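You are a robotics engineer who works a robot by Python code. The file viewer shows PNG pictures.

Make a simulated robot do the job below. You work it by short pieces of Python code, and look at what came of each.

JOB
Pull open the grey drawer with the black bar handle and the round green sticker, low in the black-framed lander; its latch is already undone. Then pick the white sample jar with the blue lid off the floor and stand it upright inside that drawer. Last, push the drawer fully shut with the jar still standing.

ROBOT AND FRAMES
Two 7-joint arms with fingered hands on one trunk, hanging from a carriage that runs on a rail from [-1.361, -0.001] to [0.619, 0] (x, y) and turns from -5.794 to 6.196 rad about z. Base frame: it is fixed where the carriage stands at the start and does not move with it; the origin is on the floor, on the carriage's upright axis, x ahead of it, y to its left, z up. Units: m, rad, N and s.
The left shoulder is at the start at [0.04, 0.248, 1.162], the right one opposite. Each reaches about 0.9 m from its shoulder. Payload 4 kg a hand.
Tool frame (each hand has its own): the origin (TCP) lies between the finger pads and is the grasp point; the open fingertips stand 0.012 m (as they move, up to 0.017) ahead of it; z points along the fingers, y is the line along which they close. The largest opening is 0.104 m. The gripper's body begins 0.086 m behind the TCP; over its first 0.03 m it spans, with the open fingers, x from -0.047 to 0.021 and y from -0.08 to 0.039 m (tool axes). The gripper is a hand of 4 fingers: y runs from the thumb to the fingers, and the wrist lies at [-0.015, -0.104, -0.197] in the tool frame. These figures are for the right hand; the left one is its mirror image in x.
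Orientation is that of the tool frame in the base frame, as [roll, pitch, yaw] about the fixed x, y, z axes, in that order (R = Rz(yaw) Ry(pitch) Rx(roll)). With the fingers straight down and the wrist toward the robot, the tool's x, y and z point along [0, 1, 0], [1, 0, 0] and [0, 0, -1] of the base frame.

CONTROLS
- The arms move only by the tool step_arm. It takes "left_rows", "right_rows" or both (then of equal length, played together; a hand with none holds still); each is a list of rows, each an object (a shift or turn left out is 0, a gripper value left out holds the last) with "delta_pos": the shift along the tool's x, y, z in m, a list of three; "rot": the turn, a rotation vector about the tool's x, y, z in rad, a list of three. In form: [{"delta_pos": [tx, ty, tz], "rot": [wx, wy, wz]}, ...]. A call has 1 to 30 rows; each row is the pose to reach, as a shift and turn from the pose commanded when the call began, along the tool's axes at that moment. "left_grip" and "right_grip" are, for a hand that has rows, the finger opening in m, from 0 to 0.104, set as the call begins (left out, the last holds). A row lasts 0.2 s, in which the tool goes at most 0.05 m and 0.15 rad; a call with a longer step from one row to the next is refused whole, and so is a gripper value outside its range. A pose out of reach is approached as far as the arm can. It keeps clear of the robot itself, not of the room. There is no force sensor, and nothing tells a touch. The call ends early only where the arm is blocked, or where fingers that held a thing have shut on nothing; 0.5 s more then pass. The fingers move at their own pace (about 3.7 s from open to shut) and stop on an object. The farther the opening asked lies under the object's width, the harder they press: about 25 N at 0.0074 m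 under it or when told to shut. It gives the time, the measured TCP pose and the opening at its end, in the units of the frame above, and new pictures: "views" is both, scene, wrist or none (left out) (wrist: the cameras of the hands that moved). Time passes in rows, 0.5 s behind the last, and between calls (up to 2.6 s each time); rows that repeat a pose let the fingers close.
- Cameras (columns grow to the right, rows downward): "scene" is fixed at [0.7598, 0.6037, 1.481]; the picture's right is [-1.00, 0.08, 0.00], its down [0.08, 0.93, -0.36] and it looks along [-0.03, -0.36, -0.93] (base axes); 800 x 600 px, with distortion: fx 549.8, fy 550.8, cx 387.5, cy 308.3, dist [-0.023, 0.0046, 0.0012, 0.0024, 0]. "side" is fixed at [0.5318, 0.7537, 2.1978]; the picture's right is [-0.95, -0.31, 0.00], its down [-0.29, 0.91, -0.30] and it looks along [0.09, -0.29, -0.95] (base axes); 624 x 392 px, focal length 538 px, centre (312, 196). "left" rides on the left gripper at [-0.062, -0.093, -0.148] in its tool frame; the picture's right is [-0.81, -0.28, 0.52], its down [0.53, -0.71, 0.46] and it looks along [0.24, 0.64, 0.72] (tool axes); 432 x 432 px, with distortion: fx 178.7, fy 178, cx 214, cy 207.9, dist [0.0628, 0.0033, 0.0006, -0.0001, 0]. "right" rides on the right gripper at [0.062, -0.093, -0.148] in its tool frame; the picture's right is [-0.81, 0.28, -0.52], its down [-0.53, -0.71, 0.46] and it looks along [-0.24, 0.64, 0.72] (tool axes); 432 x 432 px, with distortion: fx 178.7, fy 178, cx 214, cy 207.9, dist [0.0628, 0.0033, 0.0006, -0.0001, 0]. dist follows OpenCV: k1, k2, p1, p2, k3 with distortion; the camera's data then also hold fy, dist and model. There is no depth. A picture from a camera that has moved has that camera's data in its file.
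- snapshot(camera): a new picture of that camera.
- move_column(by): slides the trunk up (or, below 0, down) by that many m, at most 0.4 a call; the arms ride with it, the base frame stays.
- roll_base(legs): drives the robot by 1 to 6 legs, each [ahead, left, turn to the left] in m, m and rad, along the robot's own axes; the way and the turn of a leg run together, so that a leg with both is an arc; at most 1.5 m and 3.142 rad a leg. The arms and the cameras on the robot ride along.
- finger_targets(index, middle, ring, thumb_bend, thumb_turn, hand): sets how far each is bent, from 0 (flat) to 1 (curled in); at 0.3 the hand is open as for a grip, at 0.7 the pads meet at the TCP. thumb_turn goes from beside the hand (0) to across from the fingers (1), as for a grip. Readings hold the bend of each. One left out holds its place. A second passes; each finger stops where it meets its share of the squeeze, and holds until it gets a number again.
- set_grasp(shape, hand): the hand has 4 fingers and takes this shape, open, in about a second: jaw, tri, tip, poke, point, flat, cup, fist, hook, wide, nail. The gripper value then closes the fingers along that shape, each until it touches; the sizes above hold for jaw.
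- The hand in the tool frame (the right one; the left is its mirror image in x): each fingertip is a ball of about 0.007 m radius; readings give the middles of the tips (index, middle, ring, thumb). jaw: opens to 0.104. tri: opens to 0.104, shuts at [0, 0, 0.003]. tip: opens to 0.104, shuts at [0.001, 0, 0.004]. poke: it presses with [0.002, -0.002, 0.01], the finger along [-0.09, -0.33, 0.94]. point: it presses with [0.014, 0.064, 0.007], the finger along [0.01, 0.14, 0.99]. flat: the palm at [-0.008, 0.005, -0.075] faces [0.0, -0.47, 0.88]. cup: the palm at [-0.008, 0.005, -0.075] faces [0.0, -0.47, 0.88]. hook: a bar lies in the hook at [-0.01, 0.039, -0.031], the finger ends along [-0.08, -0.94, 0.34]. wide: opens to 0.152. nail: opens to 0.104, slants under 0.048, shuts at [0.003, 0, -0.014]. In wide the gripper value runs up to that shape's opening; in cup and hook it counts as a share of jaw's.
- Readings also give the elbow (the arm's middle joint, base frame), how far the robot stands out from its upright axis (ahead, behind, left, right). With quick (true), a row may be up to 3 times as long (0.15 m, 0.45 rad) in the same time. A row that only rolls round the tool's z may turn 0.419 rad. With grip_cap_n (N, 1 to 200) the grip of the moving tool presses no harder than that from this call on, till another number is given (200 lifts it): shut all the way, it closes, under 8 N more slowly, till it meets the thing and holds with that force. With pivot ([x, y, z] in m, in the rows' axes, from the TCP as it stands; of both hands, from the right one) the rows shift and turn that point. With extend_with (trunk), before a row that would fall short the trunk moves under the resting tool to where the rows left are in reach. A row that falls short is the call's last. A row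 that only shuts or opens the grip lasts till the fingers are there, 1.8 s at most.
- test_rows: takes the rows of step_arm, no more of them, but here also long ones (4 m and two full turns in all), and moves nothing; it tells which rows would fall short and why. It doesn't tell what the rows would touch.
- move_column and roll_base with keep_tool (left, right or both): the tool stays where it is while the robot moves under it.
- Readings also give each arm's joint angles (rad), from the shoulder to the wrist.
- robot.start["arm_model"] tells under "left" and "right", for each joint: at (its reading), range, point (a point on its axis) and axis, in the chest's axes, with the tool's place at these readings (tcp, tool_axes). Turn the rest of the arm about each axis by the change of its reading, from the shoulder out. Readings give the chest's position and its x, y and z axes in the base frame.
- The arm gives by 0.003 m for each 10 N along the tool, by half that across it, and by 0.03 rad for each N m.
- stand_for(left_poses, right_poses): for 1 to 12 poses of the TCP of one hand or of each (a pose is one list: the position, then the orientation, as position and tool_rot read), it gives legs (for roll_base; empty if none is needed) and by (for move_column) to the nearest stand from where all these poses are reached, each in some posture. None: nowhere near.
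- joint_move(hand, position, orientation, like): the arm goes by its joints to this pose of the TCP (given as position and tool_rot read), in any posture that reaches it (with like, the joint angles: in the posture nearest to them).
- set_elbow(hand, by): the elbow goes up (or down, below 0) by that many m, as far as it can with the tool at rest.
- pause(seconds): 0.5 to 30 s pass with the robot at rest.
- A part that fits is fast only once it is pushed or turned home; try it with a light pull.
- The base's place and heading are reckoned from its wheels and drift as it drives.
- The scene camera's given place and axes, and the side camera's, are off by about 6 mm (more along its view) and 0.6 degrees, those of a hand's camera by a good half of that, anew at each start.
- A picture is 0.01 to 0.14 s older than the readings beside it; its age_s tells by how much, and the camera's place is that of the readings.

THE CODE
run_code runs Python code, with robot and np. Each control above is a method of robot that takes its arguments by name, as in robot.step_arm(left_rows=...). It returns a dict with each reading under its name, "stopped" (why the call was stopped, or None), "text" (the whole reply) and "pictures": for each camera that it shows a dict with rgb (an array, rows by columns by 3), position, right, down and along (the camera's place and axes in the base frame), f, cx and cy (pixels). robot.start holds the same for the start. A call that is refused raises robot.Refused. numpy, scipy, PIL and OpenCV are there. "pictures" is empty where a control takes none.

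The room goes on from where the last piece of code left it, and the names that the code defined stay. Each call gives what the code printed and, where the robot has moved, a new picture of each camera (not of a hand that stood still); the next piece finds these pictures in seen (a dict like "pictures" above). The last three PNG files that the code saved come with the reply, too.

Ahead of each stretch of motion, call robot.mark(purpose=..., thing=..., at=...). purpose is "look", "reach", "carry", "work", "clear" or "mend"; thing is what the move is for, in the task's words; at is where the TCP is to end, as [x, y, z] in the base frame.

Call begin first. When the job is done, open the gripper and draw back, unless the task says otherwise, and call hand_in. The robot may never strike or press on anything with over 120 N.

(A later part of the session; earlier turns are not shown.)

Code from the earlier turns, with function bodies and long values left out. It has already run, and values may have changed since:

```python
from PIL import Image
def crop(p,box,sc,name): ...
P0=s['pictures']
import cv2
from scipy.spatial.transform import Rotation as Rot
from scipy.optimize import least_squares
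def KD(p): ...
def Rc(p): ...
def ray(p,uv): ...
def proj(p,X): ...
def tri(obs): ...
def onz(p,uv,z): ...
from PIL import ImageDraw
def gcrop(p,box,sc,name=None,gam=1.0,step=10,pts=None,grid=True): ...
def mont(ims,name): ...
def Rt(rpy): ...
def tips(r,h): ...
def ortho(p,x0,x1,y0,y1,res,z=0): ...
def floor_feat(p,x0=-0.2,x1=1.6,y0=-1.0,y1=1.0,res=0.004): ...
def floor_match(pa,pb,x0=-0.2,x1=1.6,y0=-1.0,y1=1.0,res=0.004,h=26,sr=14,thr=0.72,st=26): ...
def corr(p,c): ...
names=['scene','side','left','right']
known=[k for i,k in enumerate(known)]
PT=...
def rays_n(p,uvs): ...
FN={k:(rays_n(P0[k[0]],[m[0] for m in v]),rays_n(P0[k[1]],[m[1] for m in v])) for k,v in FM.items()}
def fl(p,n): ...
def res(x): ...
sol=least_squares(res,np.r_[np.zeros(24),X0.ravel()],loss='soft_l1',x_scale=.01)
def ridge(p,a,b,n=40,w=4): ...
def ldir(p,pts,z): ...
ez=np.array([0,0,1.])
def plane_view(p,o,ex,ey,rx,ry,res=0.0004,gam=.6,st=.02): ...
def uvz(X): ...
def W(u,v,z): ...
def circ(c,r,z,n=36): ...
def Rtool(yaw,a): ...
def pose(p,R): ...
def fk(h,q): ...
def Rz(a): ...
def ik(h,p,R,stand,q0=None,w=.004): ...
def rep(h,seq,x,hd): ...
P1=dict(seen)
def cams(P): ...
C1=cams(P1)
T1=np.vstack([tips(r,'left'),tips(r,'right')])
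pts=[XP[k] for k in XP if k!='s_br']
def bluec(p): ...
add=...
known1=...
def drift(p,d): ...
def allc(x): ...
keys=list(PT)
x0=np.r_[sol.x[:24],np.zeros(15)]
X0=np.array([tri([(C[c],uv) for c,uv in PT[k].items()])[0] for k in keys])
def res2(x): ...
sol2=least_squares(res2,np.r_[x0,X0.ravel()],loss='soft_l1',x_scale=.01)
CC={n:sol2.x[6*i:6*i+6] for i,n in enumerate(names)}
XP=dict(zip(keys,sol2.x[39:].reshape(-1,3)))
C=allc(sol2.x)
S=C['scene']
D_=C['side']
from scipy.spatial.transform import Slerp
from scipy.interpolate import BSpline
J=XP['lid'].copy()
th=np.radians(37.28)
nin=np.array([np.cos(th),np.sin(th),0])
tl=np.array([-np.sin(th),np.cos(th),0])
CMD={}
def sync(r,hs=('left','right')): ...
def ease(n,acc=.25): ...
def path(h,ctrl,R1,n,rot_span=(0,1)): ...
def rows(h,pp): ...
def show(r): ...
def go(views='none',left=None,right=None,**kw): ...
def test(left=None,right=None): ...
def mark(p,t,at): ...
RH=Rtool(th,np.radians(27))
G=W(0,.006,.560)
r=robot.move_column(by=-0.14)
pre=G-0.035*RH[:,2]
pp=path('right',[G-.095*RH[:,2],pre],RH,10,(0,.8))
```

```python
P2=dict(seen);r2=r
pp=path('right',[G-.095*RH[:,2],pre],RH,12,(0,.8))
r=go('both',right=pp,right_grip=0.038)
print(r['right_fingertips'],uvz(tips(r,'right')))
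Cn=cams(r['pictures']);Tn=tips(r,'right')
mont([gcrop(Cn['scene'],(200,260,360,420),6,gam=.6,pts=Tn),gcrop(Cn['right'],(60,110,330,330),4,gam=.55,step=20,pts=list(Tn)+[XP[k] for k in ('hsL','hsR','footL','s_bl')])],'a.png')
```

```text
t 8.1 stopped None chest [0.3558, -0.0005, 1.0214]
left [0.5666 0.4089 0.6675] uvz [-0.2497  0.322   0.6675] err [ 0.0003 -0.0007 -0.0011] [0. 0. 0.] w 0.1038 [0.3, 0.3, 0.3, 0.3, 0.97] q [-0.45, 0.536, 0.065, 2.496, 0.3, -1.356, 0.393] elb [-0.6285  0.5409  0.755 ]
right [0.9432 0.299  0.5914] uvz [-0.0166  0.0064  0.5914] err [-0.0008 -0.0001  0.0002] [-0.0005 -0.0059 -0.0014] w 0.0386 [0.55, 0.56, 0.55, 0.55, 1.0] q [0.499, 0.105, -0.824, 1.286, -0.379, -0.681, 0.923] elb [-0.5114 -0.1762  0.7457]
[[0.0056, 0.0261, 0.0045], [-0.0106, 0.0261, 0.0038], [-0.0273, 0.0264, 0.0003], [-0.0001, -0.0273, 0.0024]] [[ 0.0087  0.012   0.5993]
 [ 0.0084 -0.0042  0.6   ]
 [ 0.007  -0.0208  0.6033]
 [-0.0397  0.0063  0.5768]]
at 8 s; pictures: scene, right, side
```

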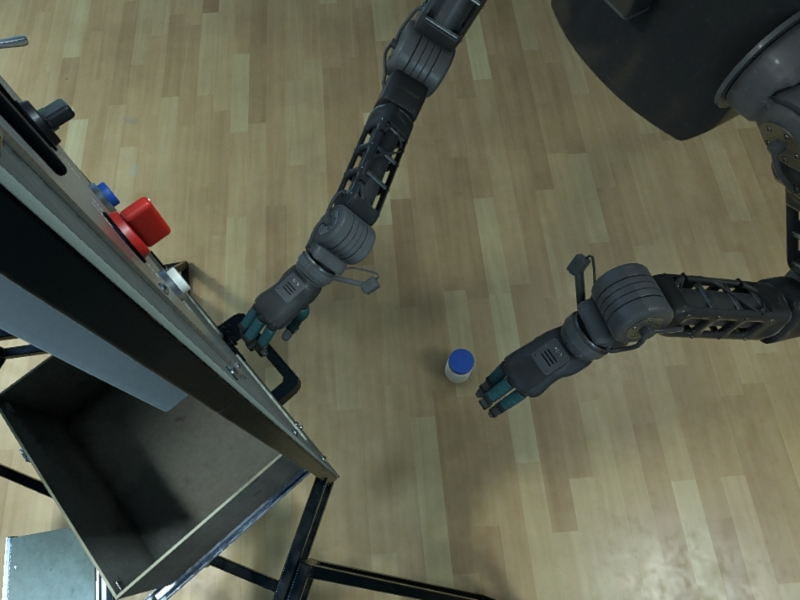

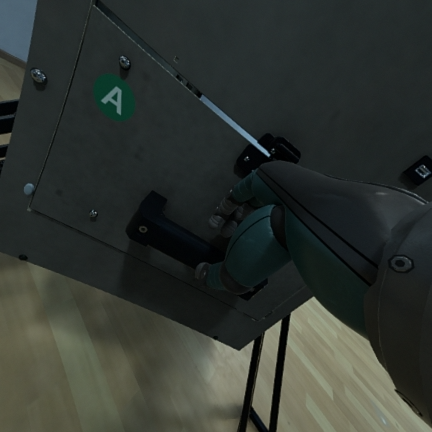

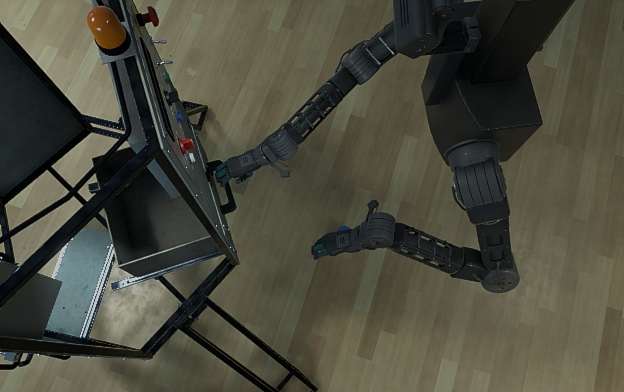

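View /workdir/runs/start0/a.png

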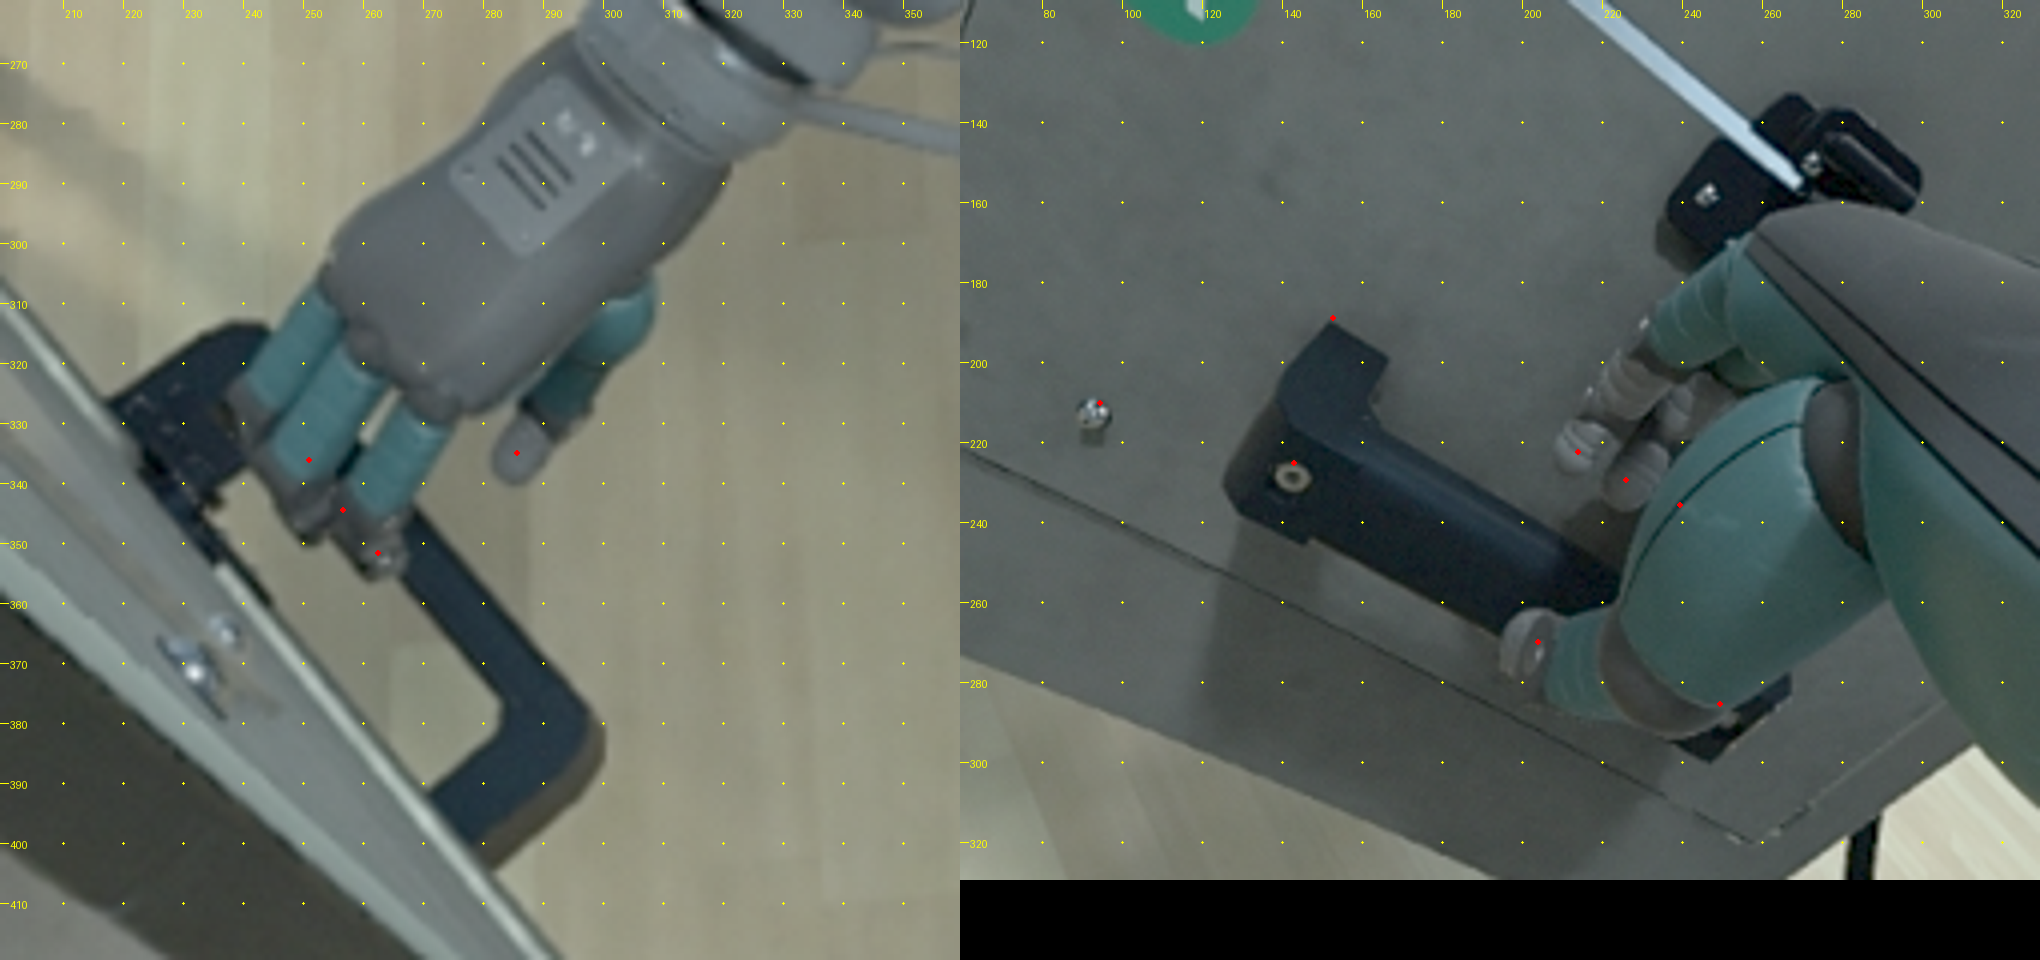

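```python
P3=dict(seen);r3=r
G=W(-.0005,.006,.5585)
r=go(right=path('right',[G],RH,4))
if not r['stopped']:
    r=go('both',right=[CMD['right']],right_grip=0.0)
print(r['right_fingertips'],uvz(tips(r,'right')))
Cn=cams(r['pictures']);Tn=tips(r,'right')
mont([gcrop(Cn['scene'],(200,280,340,420),6,gam=.6,pts=Tn),gcrop(Cn['right'],(100,140,300,330),4,gam=.55,step=20,pts=Tn)],'g1.png')
t=test(right=path('right',[G-.25*nin],RH,15))
```

```text
t 9.3 stopped None chest [0.3559, -0.0008, 1.0214]
left [0.5666 0.4085 0.6674] uvz [-0.2499  0.3217  0.6674] err [ 0.0003 -0.0011 -0.0012] [0. 0. 0.] w 0.1038 [0.3, 0.3, 0.3, 0.3, 0.97] q [-0.45, 0.536, 0.065, 2.496, 0.3, -1.356, 0.393] elb [-0.6285  0.5409  0.755 ]
right [0.957  0.3079 0.559 ] uvz [-0.0002  0.0052  0.559 ] err [ 0.0007 -0.0005  0.0005] [-0.001  -0.0037  0.0005] w 0.0386 [0.55, 0.56, 0.55, 0.55, 1.0] q [0.524, 0.037, -0.803, 1.098, -0.469, -0.565, 0.993] elb [-0.4985 -0.1539  0.7504]
t 11.0 stopped None chest [0.3565, 0.0001, 1.0205]
left [0.5654 0.4084 0.6684] uvz [-0.2509  0.3223  0.6684] err [-0.0009 -0.0012 -0.0002] [0. 0. 0.] w 0.1038 [0.3, 0.3, 0.3, 0.3, 0.97] q [-0.45, 0.536, 0.065, 2.496, 0.302, -1.356, 0.393] elb [-0.6285  0.5409  0.755 ]
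right [0.9566 0.3076 0.5558] uvz [-0.0007  0.0052  0.5558] err [ 0.0003 -0.0008 -0.0027] [-0.0028 -0.0013  0.0015] w 0.0142 [0.66, 0.66, 0.65, 0.62, 1.0] q [0.527, 0.037, -0.805, 1.093, -0.463, -0.565, 0.99] elb [-0.4985 -0.1549  0.752 ]
[[0.0092, 0.0124, 0.0032], [-0.0098, 0.0124, 0.0035], [-0.0277, 0.0146, 0.0011], [0.001, -0.0176, 0.0026]] [[ 0.0118  0.0144  0.5585]
 [ 0.0119 -0.0046  0.5583]
 [ 0.0128 -0.0225  0.5615]
 [-0.0152  0.0061  0.5455]]
every row is in reach
right fingertips at the last pose, as now bent (base frame): [[0.761, 0.171, 0.56], [0.773, 0.156, 0.561], [0.784, 0.143, 0.563], [0.745, 0.148, 0.548]]
at 11 s; pictures: scene, right, side, g1.png
```

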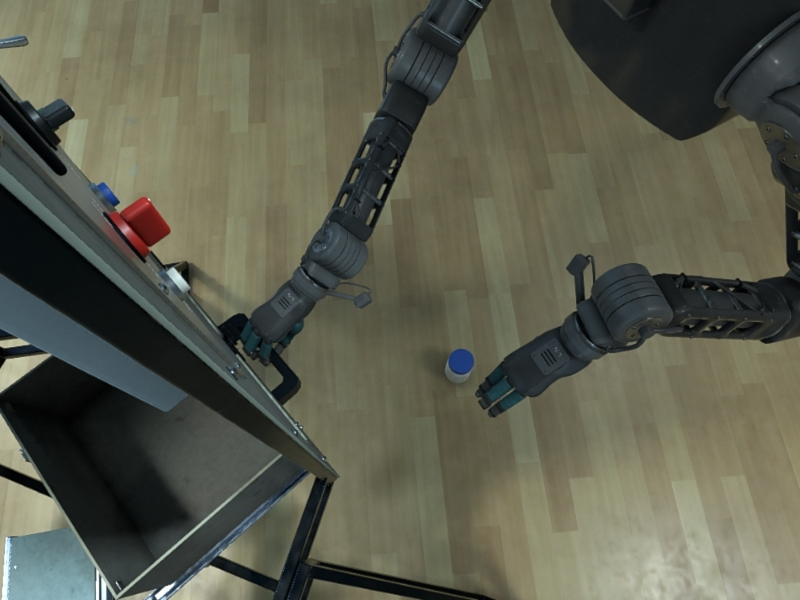

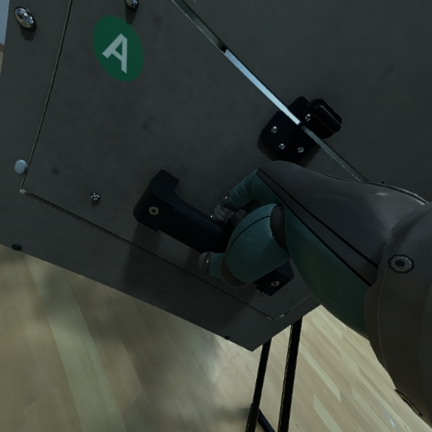

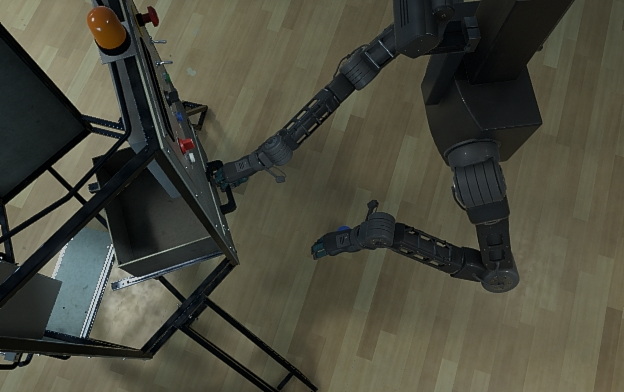

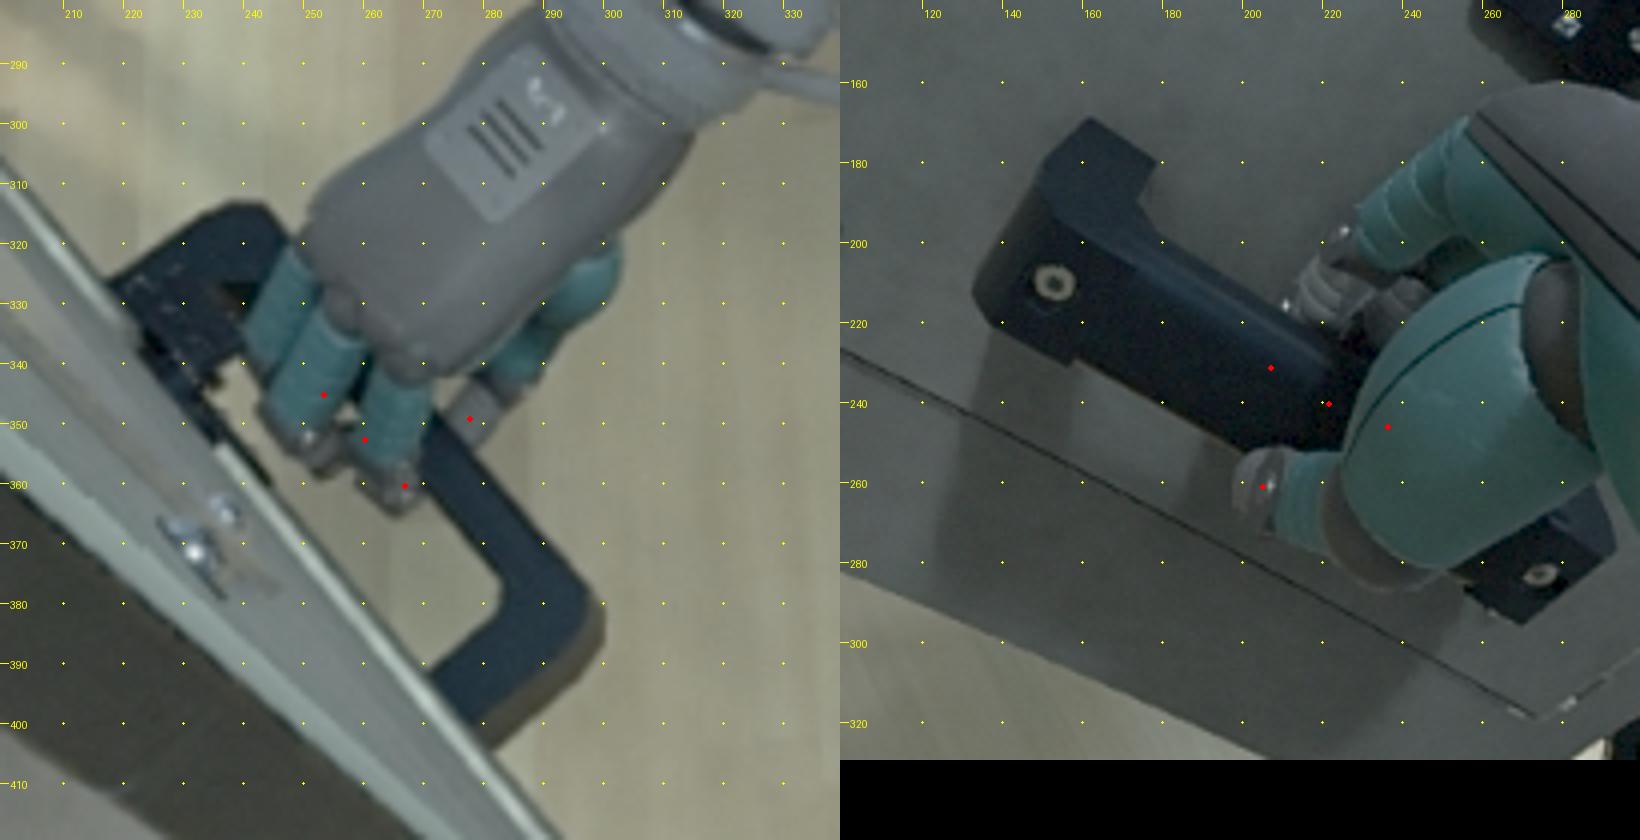

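```python
P4=dict(seen);r4=r
G=G+[0,0,-.001]
mark('work','grey drawer: pull open',G-.19*nin)
r=go('both',right=path('right',[G-.19*nin],RH,18))
print(r['right_fingertips'],uvz(tips(r,'right')))
Cn=cams(r['pictures'])
Cs=cams(robot.snapshot(camera='side')['pictures'])
mont([plane_view(p,W(0,0,.688),-tl,-nin,(-.3,.26),(-.42,.26),.0007) for p in (Cn['scene'],Cs['side'])],'g2.png')
```

```text
t 15.0 stopped None chest [0.3553, -0.0001, 1.0216]
left [0.5662 0.4096 0.6681] uvz [-0.2496  0.3228  0.6681] err [-0.0001  0.     -0.0005] [0. 0. 0.] w 0.1038 [0.3, 0.3, 0.3, 0.3, 0.97] q [-0.452, 0.536, 0.065, 2.494, 0.3, -1.354, 0.393] elb [-0.6314  0.5422  0.7583]
right [0.8062 0.1946 0.5568] uvz [-0.1888  0.0064  0.5568] err [ 0.0011  0.0013 -0.0007] [-0.0028 -0.0013  0.0045] w 0.0136 [0.66, 0.66, 0.65, 0.62, 1.0] q [0.061, 0.332, -0.84, 1.796, -0.614, -0.782, 1.028] elb [-0.654  -0.2165  0.7104]
[[0.0077, 0.0117, 0.004], [-0.0111, 0.0128, 0.0034], [-0.0288, 0.0149, 0.0003], [0.0008, -0.0163, 0.0019]] [[-0.1766  0.0141  0.5585]
 [-0.1758 -0.0047  0.5596]
 [-0.1753 -0.0224  0.5634]
 [-0.2025  0.0071  0.5477]]
at 15 s; pictures: scene, right, side, g2.png
```

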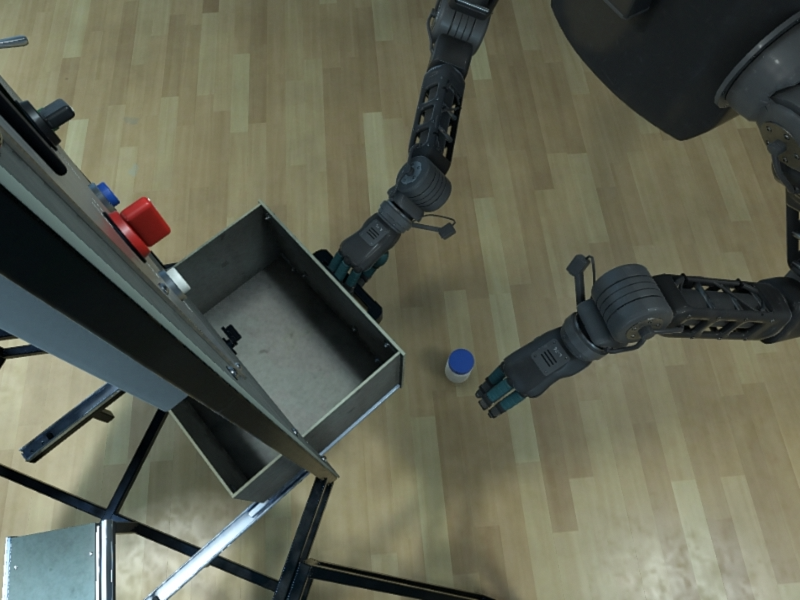

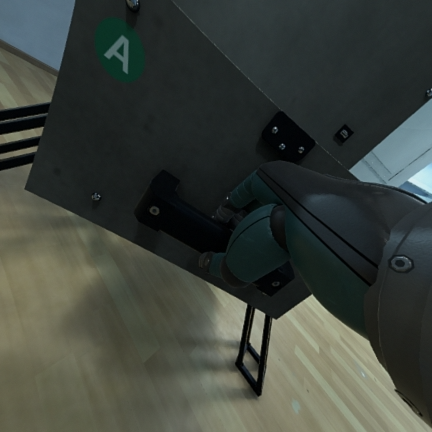

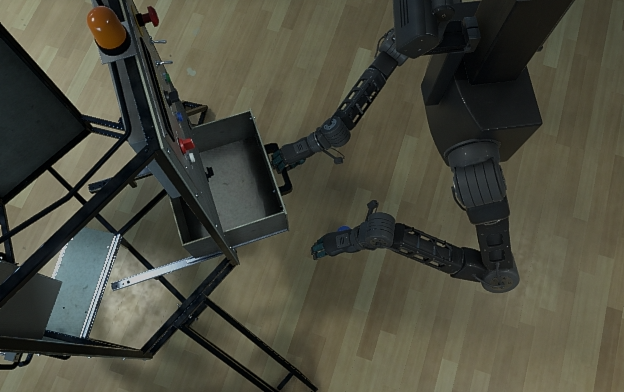

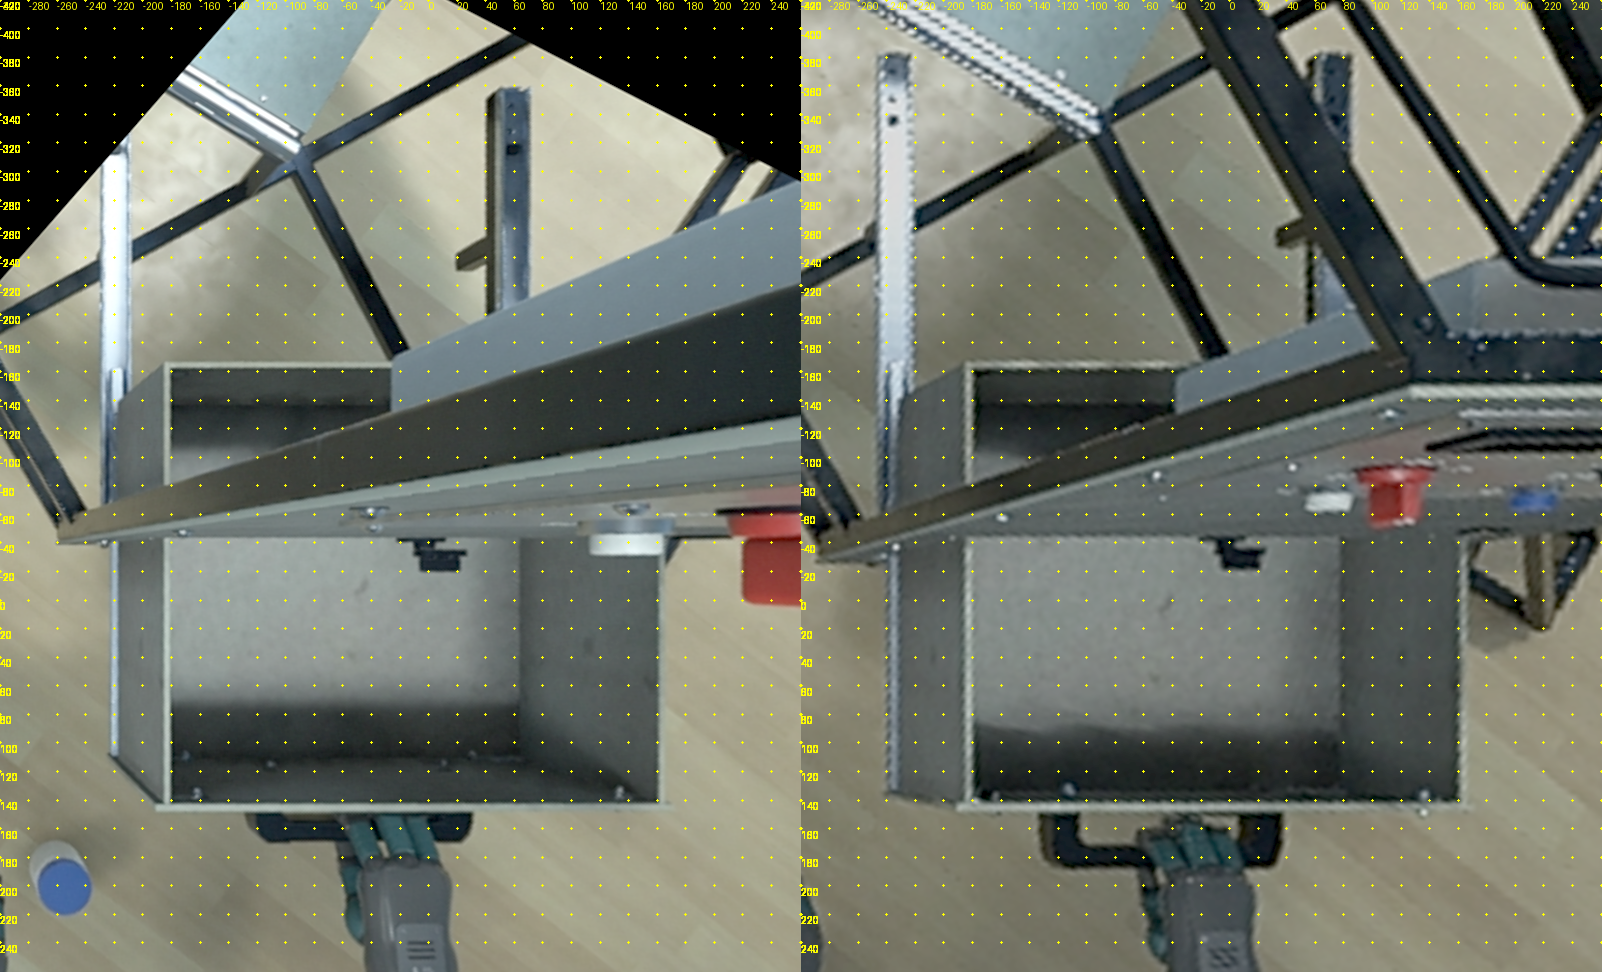

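```python
P5=dict(seen);r5=r
mark('work','grey drawer: pull open',G-.24*nin)
r=go('both',right=path('right',[G-.24*nin],RH,8))
print(r['right_fingertips'],uvz(tips(r,'right')))
Cn=cams(r['pictures'])
Cs=cams(robot.snapshot(camera='side')['pictures'])
mont([plane_view(p,W(0,0,.688),-tl,-nin,(-.3,.22),(-.16,.26),.0006) for p in (Cn['scene'],Cs['side'])],'g3.png')
```

```text
t 16.8 stopped None chest [0.3556, -0.0001, 1.0211]
left [0.5666 0.4096 0.6682] uvz [-0.2492  0.3226  0.6682] err [ 0.0003  0.     -0.0004] [0. 0. 0.] w 0.1038 [0.3, 0.3, 0.3, 0.3, 0.97] q [-0.45, 0.536, 0.065, 2.496, 0.302, -1.356, 0.393] elb [-0.6318  0.5424  0.7578]
right [0.7687 0.1647 0.5563] uvz [-0.2368  0.0053  0.5563] err [ 0.0034  0.0017 -0.0012] [-0.0022 -0.0021  0.0005] w 0.0136 [0.66, 0.66, 0.65, 0.62, 1.0] q [-0.056, 0.396, -0.852, 1.918, -0.7, -0.808, 1.073] elb [-0.6975 -0.2296  0.7163]
[[0.0077, 0.0117, 0.004], [-0.0111, 0.0128, 0.0034], [-0.0266, 0.0148, 0.0011], [0.0008, -0.0163, 0.0019]] [[-0.2245  0.013   0.558 ]
 [-0.2238 -0.0058  0.5591]
 [-0.2231 -0.0213  0.5621]
 [-0.2504  0.006   0.5472]]
at 17 s; pictures: scene, right, side, g3.png
```

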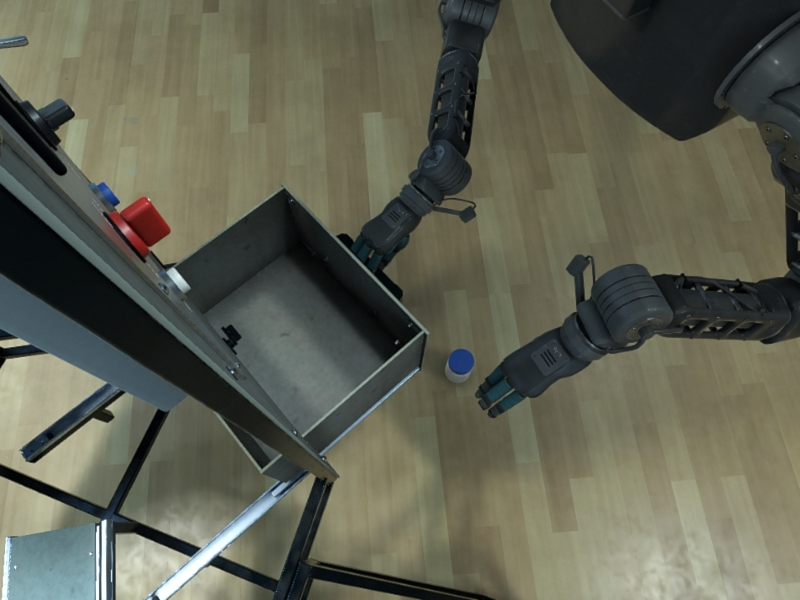

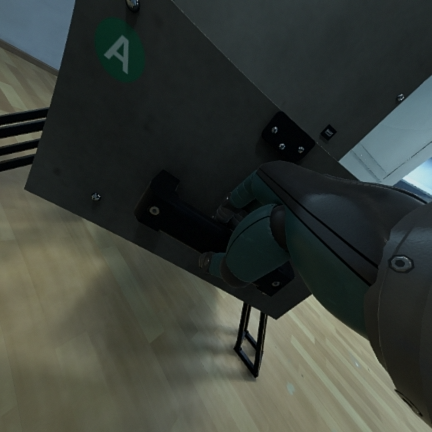

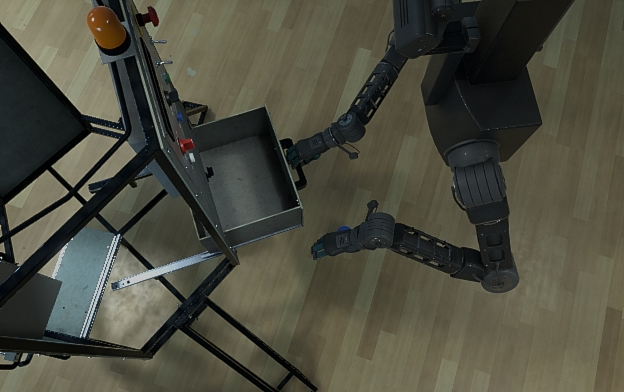

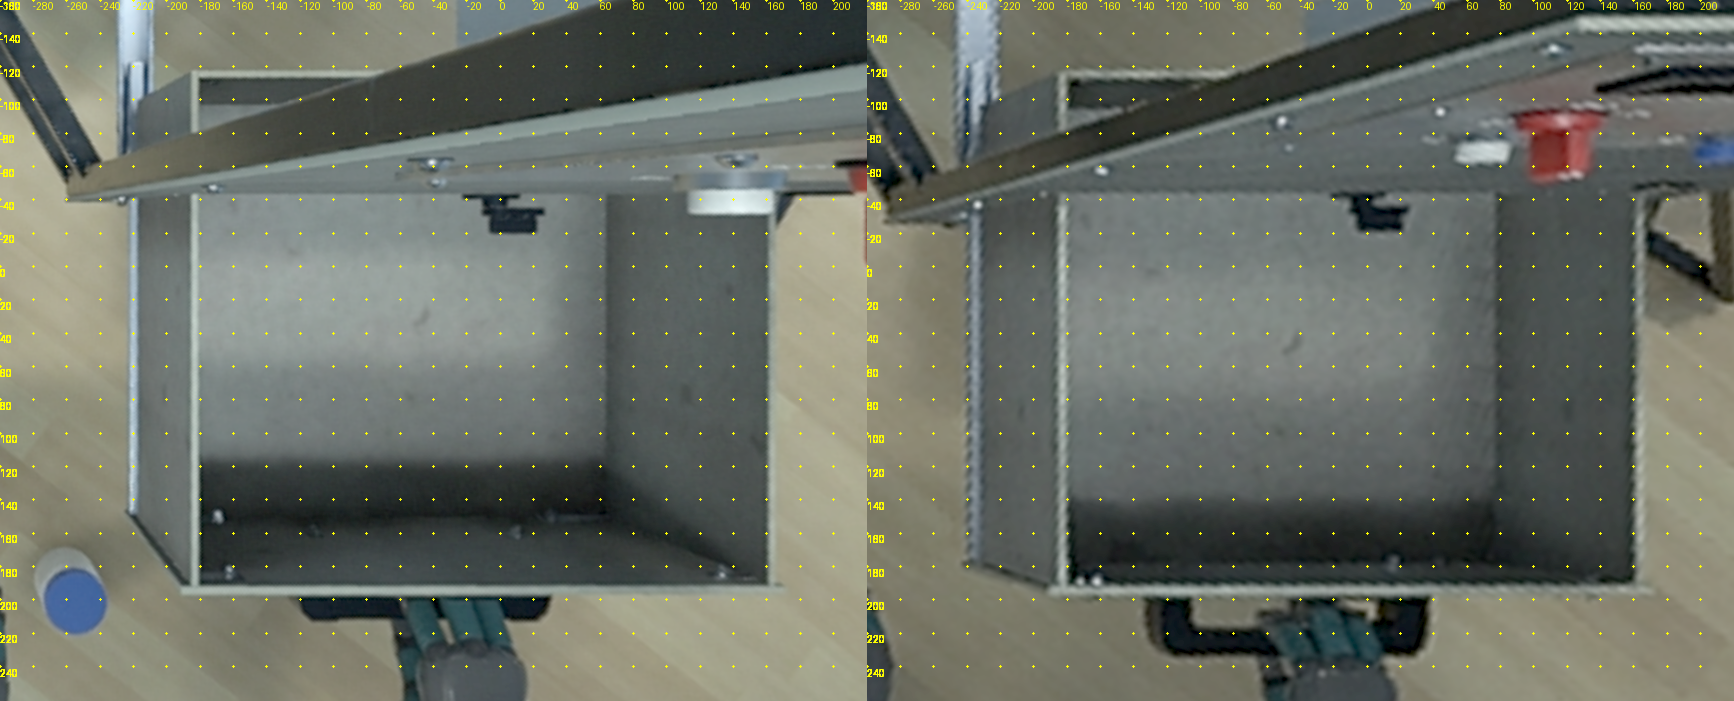

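```python
P6=dict(seen);r6=r
def pv(p,z,ru,rv,res=.0005):
    us=np.arange(*ru,res);vs=np.arange(*rv,res);U,V=np.meshgrid(us,vs)
    uv=proj(p,W(0,0,z)+U.reshape(-1,1)*nin+V.reshape(-1,1)*tl).astype(np.float32).reshape(*U.shape,2)
    return cv2.remap(p['rgb'].astype(np.float32).mean(2),uv[...,0],uv[...,1],cv2.INTER_CUBIC),us,vs
S6=cams(P6)['scene']
def pk(p,ru,rv):
    a,us,vs=pv(p,.688,ru,rv,.0002);v=a.mean(0);w=(v-(v.max()+max(v[0],v[-1]))/2).clip(0);return w@us/w.sum()
f0,f1=pk(S,(.041,.050),(.03,.05)),pk(S6,(-.2,-.187),(.06,.1));b0,b1=pk(S,(.345,.362),(-.02,.03)),pk(S6,(.105,.125),(.1,.17));print(f0,f1,b0,b1)
hp=lambda a:cv2.GaussianBlur(np.log(a),(0,0),2)-cv2.GaussianBlur(np.log(a),(0,0),12)
a,ua,va=pv(S,.688,(.14,.22),(.035,.15));b,ub,vb=pv(S6,.688,(-.07,.042),(.03,.155))
c=cv2.matchTemplate(hp(b),hp(a)[10:-10,10:-10],cv2.TM_CCOEFF_NORMED);i,j=np.unravel_index(c.argmax(),c.shape);d=ua[10]-ub[j];print(c.max(),d,va[10]-vb[i])
cz=S['position'][2]
for D in (f0-f1,b0-b1): print(D,cz-(cz-.688)*D/d)
print(uvz(S['position']))
RJ=Rtool(.3,0)
rep('left',[('pre',[J[0],J[1],.17],RJ,.89),('jar',[J[0],J[1],.08],RJ,.89),('up',[J[0],J[1],.6],RJ,1.2),('top',W(-.3,.16,.81),RJ,1.2),('over',W(-.06,.06,.81),Rtool(th,0),1.2),('in',W(-.06,.06,.58),Rtool(th,0),1.2)],.3555,.441)
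rep('right',[('lo',CMD['right'][0],RH,.89),('hi',CMD['right'][0],RH,1.2)],.3555,.441)
```

```text
0.04238521185086954 -0.19407485615099418 0.35375966105155543 0.11604279583368585
0.7612579 0.192 0.0
0.23646006800186373 0.5055563828088504
0.23771686521786958 0.5003990665817527
[0.0243 0.3548 1.4759]
  l pre e0.000 m0.34 [-0.49 -0.06 -0.21  1.44 -0.4  -0.34  0.3 ] elb [-0.7   0.36  0.59] [-0.09  0.22] wr [0.18 0.15 0.37]
  l jar e0.000 m0.19 [-0.25 -0.21  0.06  0.9  -0.51 -0.01  0.2 ] elb [-0.64  0.31  0.57] [-0.01  0.18] wr [0.18 0.15 0.28]
  l up e0.000 m0.31 [-0.69 -0.09 -0.22  1.92 -0.26 -0.62  0.07] elb [-0.76  0.36  0.93] [-0.14  0.21] wr [0.18 0.15 0.8 ]
  l top e0.000 m0.12 [-0.52 -0.22 -0.32  2.4  -0.31 -1.28 -0.08] elb [-0.72  0.31  0.91] [-0.09  0.17] wr [0.25 0.14 1.01]
  l over e0.000 m0.03 [ 0.32 -0.38 -0.15  1.51 -0.55 -1.29  0.38] elb [-0.48  0.21  0.93] [0.16 0.12] wr [0.5  0.06 1.01]
  l in e0.000 m0.13 [ 0.43 -0.27 -0.14  0.73 -0.68 -0.69  0.82] elb [-0.44  0.24  0.93] [0.2  0.16] wr [0.5  0.06 0.78]
  r lo e0.000 m0.26 [-0.17  0.2  -0.66  2.25 -0.47 -1.    0.54] elb [-0.72 -0.16  0.57] [ 0.01 -0.29] wr [ 0.26 -0.08  0.69]
  r hi e0.000 m0.64 [ 0.03  0.24 -0.94  1.24 -1.3  -0.58  1.79] elb [-0.66 -0.18  0.88] [ 0.07 -0.3 ] wr [ 0.26 -0.08  0.69]
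at 17 s; pictures: none, as the robot has not moved
```

```python
RJ=Rtool(.25,0)
GJ=np.array([J[0],J[1],.086])-.005*RJ[:,0]
mark('reach','white sample jar with the blue lid',GJ)
r=robot.move_column(by=-0.13,keep_tool='right');sync(r,['left']);show(r);print(r['text'][:300],r['trunk travel left (down, up)'])
pp=path('left',[GJ+[0,0.01,.25],GJ+[0,0,.075]],RJ,14,(0,.8))
t=test(left=pp)
```

```text
t 19.4 stopped None chest [0.3556, 0.0013, 0.8926]
left [0.567  0.4086 0.5389] uvz [-0.2495  0.3215  0.5389] err [0. 0. 0.] [0. 0. 0.] w 0.1038 [0.3, 0.3, 0.3, 0.3, 0.97] q [-0.452, 0.538, 0.065, 2.496, 0.302, -1.356, 0.394] elb [-0.6315  0.5409  0.6267]
right [0.7668 0.1641 0.5561] uvz [-0.2386  0.006   0.5561] err [ 0.0015  0.0011 -0.0014] [-0.0008 -0.0023  0.0045] w 0.0136 [0.66, 0.66, 0.65, 0.62, 1.0] q [0.038, 0.419, -0.836, 2.246, -0.454, -1.115, 0.82] elb [-0.672  -0.2395  0.5863]
t: 19.4
left_position: [0.567, 0.4086, 0.5389]
left_tool_rot: [-3.141, 0.0, 2.011]
left_gripper_width: 0.1038
left_shape: jaw
left_bend: [0.3, 0.3, 0.3, 0.3, 0.97]
left_fingertips: [[-0.0057, 0.0575, 0.0036], [0.0108, 0.059, 0.0039], [0.0284, 0.0598, -0.0003], [0.0001, -0.0594, 0.0012]]
left_joint a [-0.014, 0.749]
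every row is in reach
left fingertips at the last pose, as now bent (base frame): [[0.615, 0.228, 0.157], [0.612, 0.245, 0.156], [0.609, 0.262, 0.16], [0.5, 0.205, 0.158]]
at 19 s; pictures: scene, left, side
```

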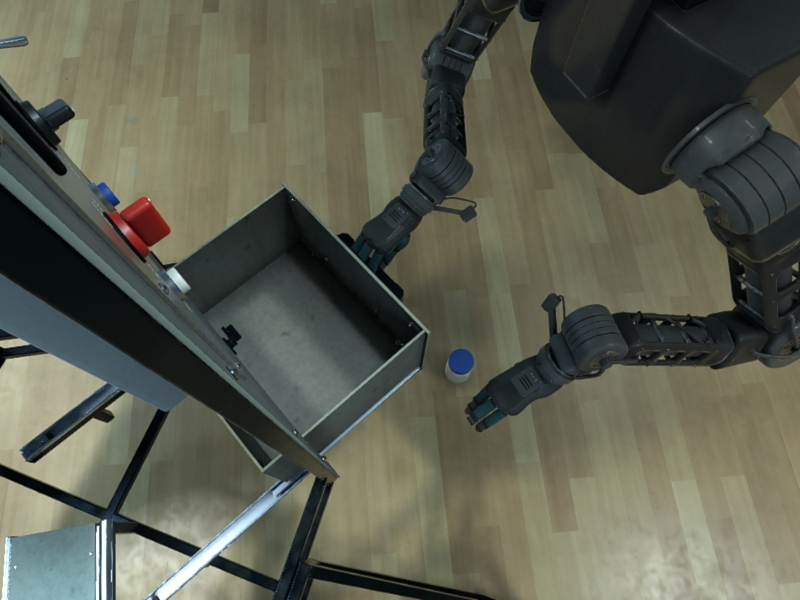

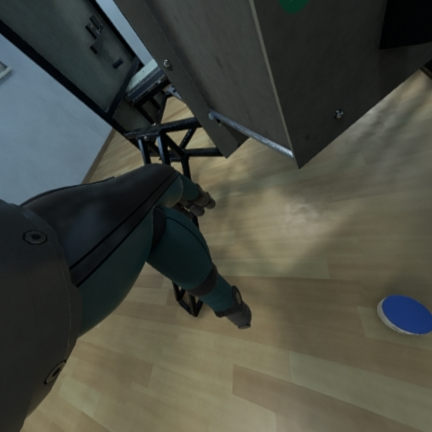

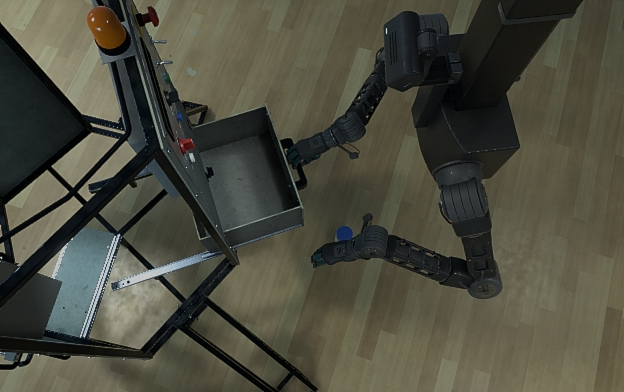

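```python
P7=dict(seen);r7=r
r=go('both',left=pp)
Cn=cams(r['pictures']);Tn=tips(r,'left')
pts=circ(J,.033,.105,24)+circ(J,.034,0,24)+list(Tn)
mont([gcrop(Cn['scene'],(410,300,550,420),6,gam=.7,pts=Tn),gcrop(Cn['left'],(150,170,330,340),5,gam=.7,pts=pts)],'g4.png')
t=test(left=path('left',[GJ],RJ,5))
```

```text
t 23.4 stopped None chest [0.3556, 0.0013, 0.8924]
left [0.5582 0.2208 0.1596] uvz [-0.3703  0.1774  0.1596] err [-0.0004  0.0015 -0.0014] [ 0.0014 -0.0013  0.0032] w 0.1038 [0.3, 0.3, 0.3, 0.3, 0.97] q [-0.384, 0.166, -0.49, 1.377, -0.614, -0.403, 0.815] elb [-0.662   0.4176  0.5809]
right [0.7667 0.1639 0.556 ] uvz [-0.2388  0.0059  0.556 ] err [ 0.0014  0.0009 -0.0015] [-0.0028 -0.0013  0.0045] w 0.0136 [0.66, 0.66, 0.65, 0.62, 1.0] q [0.038, 0.421, -0.836, 2.246, -0.452, -1.115, 0.82] elb [-0.672  -0.2395  0.5863]
every row is in reach
left fingertips at the last pose, as now bent (base frame): [[0.615, 0.228, 0.082], [0.612, 0.245, 0.081], [0.609, 0.262, 0.085], [0.5, 0.205, 0.083]]
at 23 s; pictures: scene, left, side, g4.png
```

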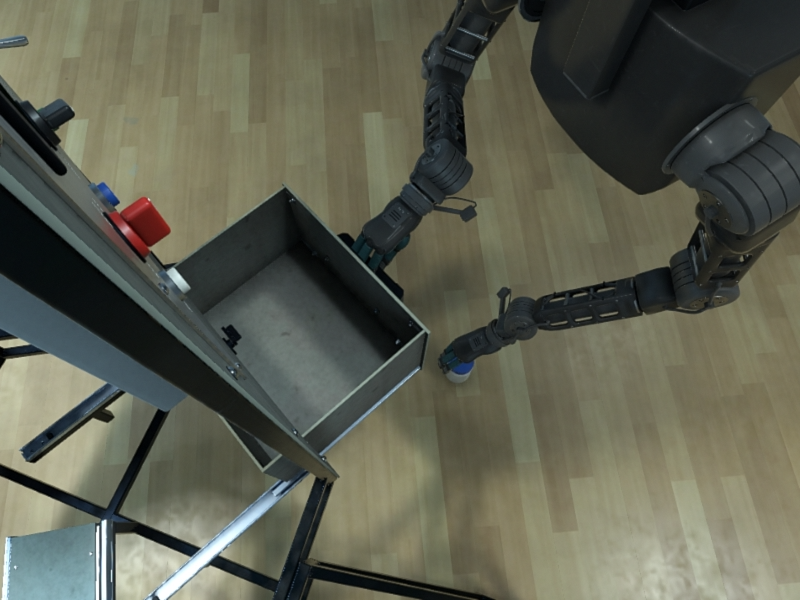

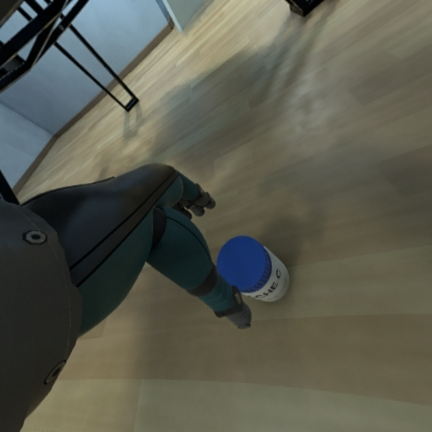

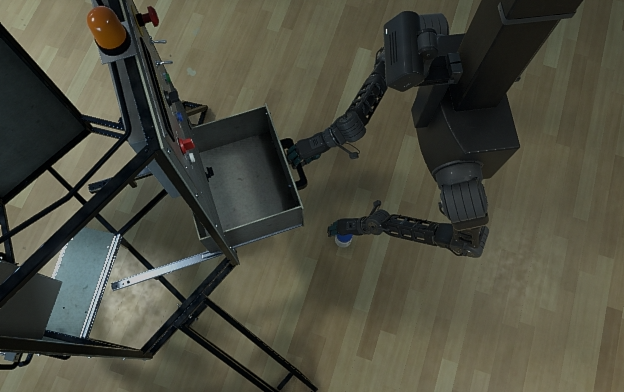

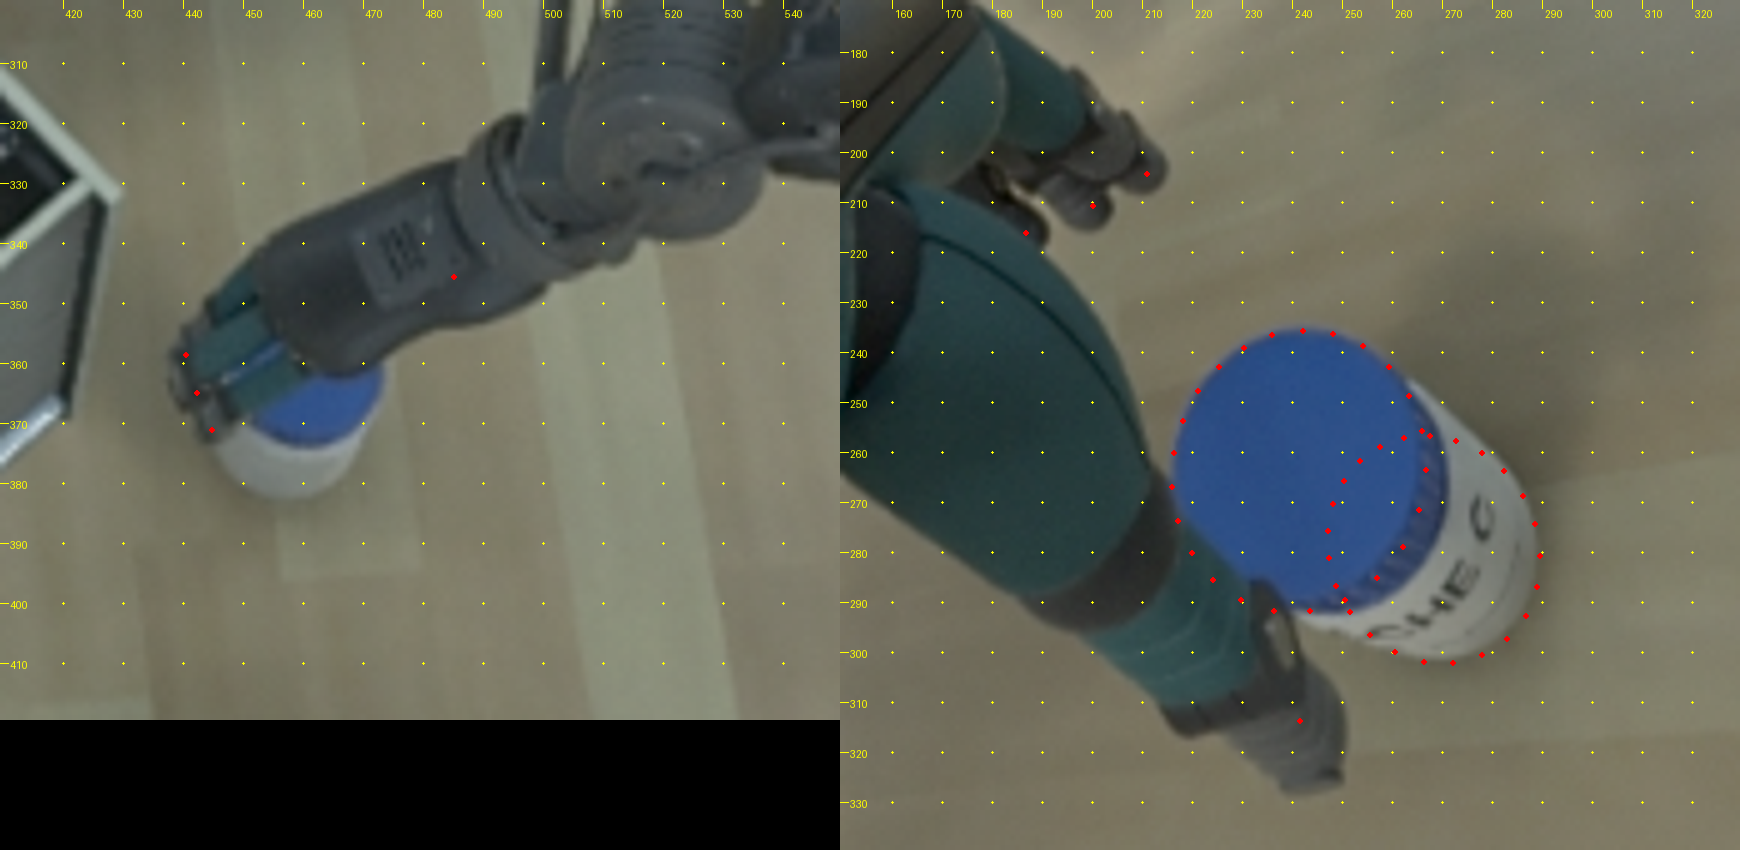

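```python
P8=dict(seen);r8=r
L8=cams(P8)['left']
an=np.arctan2(*(L8['position']-J)[[1,0]])
A,Z=np.meshgrid(an+np.linspace(-1.3,1.3,500),np.arange(.115,-.005,-.0002))
ims=[]
for rad in (.0328,.034):
    uv=proj(L8,np.c_[J[0]+rad*np.cos(A.ravel()),J[1]+rad*np.sin(A.ravel()),Z.ravel()]).astype(np.float32).reshape(*A.shape,2)
    im=Image.fromarray(((cv2.remap(L8['rgb'],uv[...,0],uv[...,1],cv2.INTER_CUBIC)/255)**.6*255).astype(np.uint8));d=ImageDraw.Draw(im)
    for z in range(0,115,10): d.text((250,(115-z)*5-5),'- %d'%z,fill='yellow')
    ims.append(im)
mont(ims+[gcrop(L8,(205,225,300,310),8,gam=.7,grid=False)],'g5.png')
```

```text
at 23 s; pictures: g5.png
```

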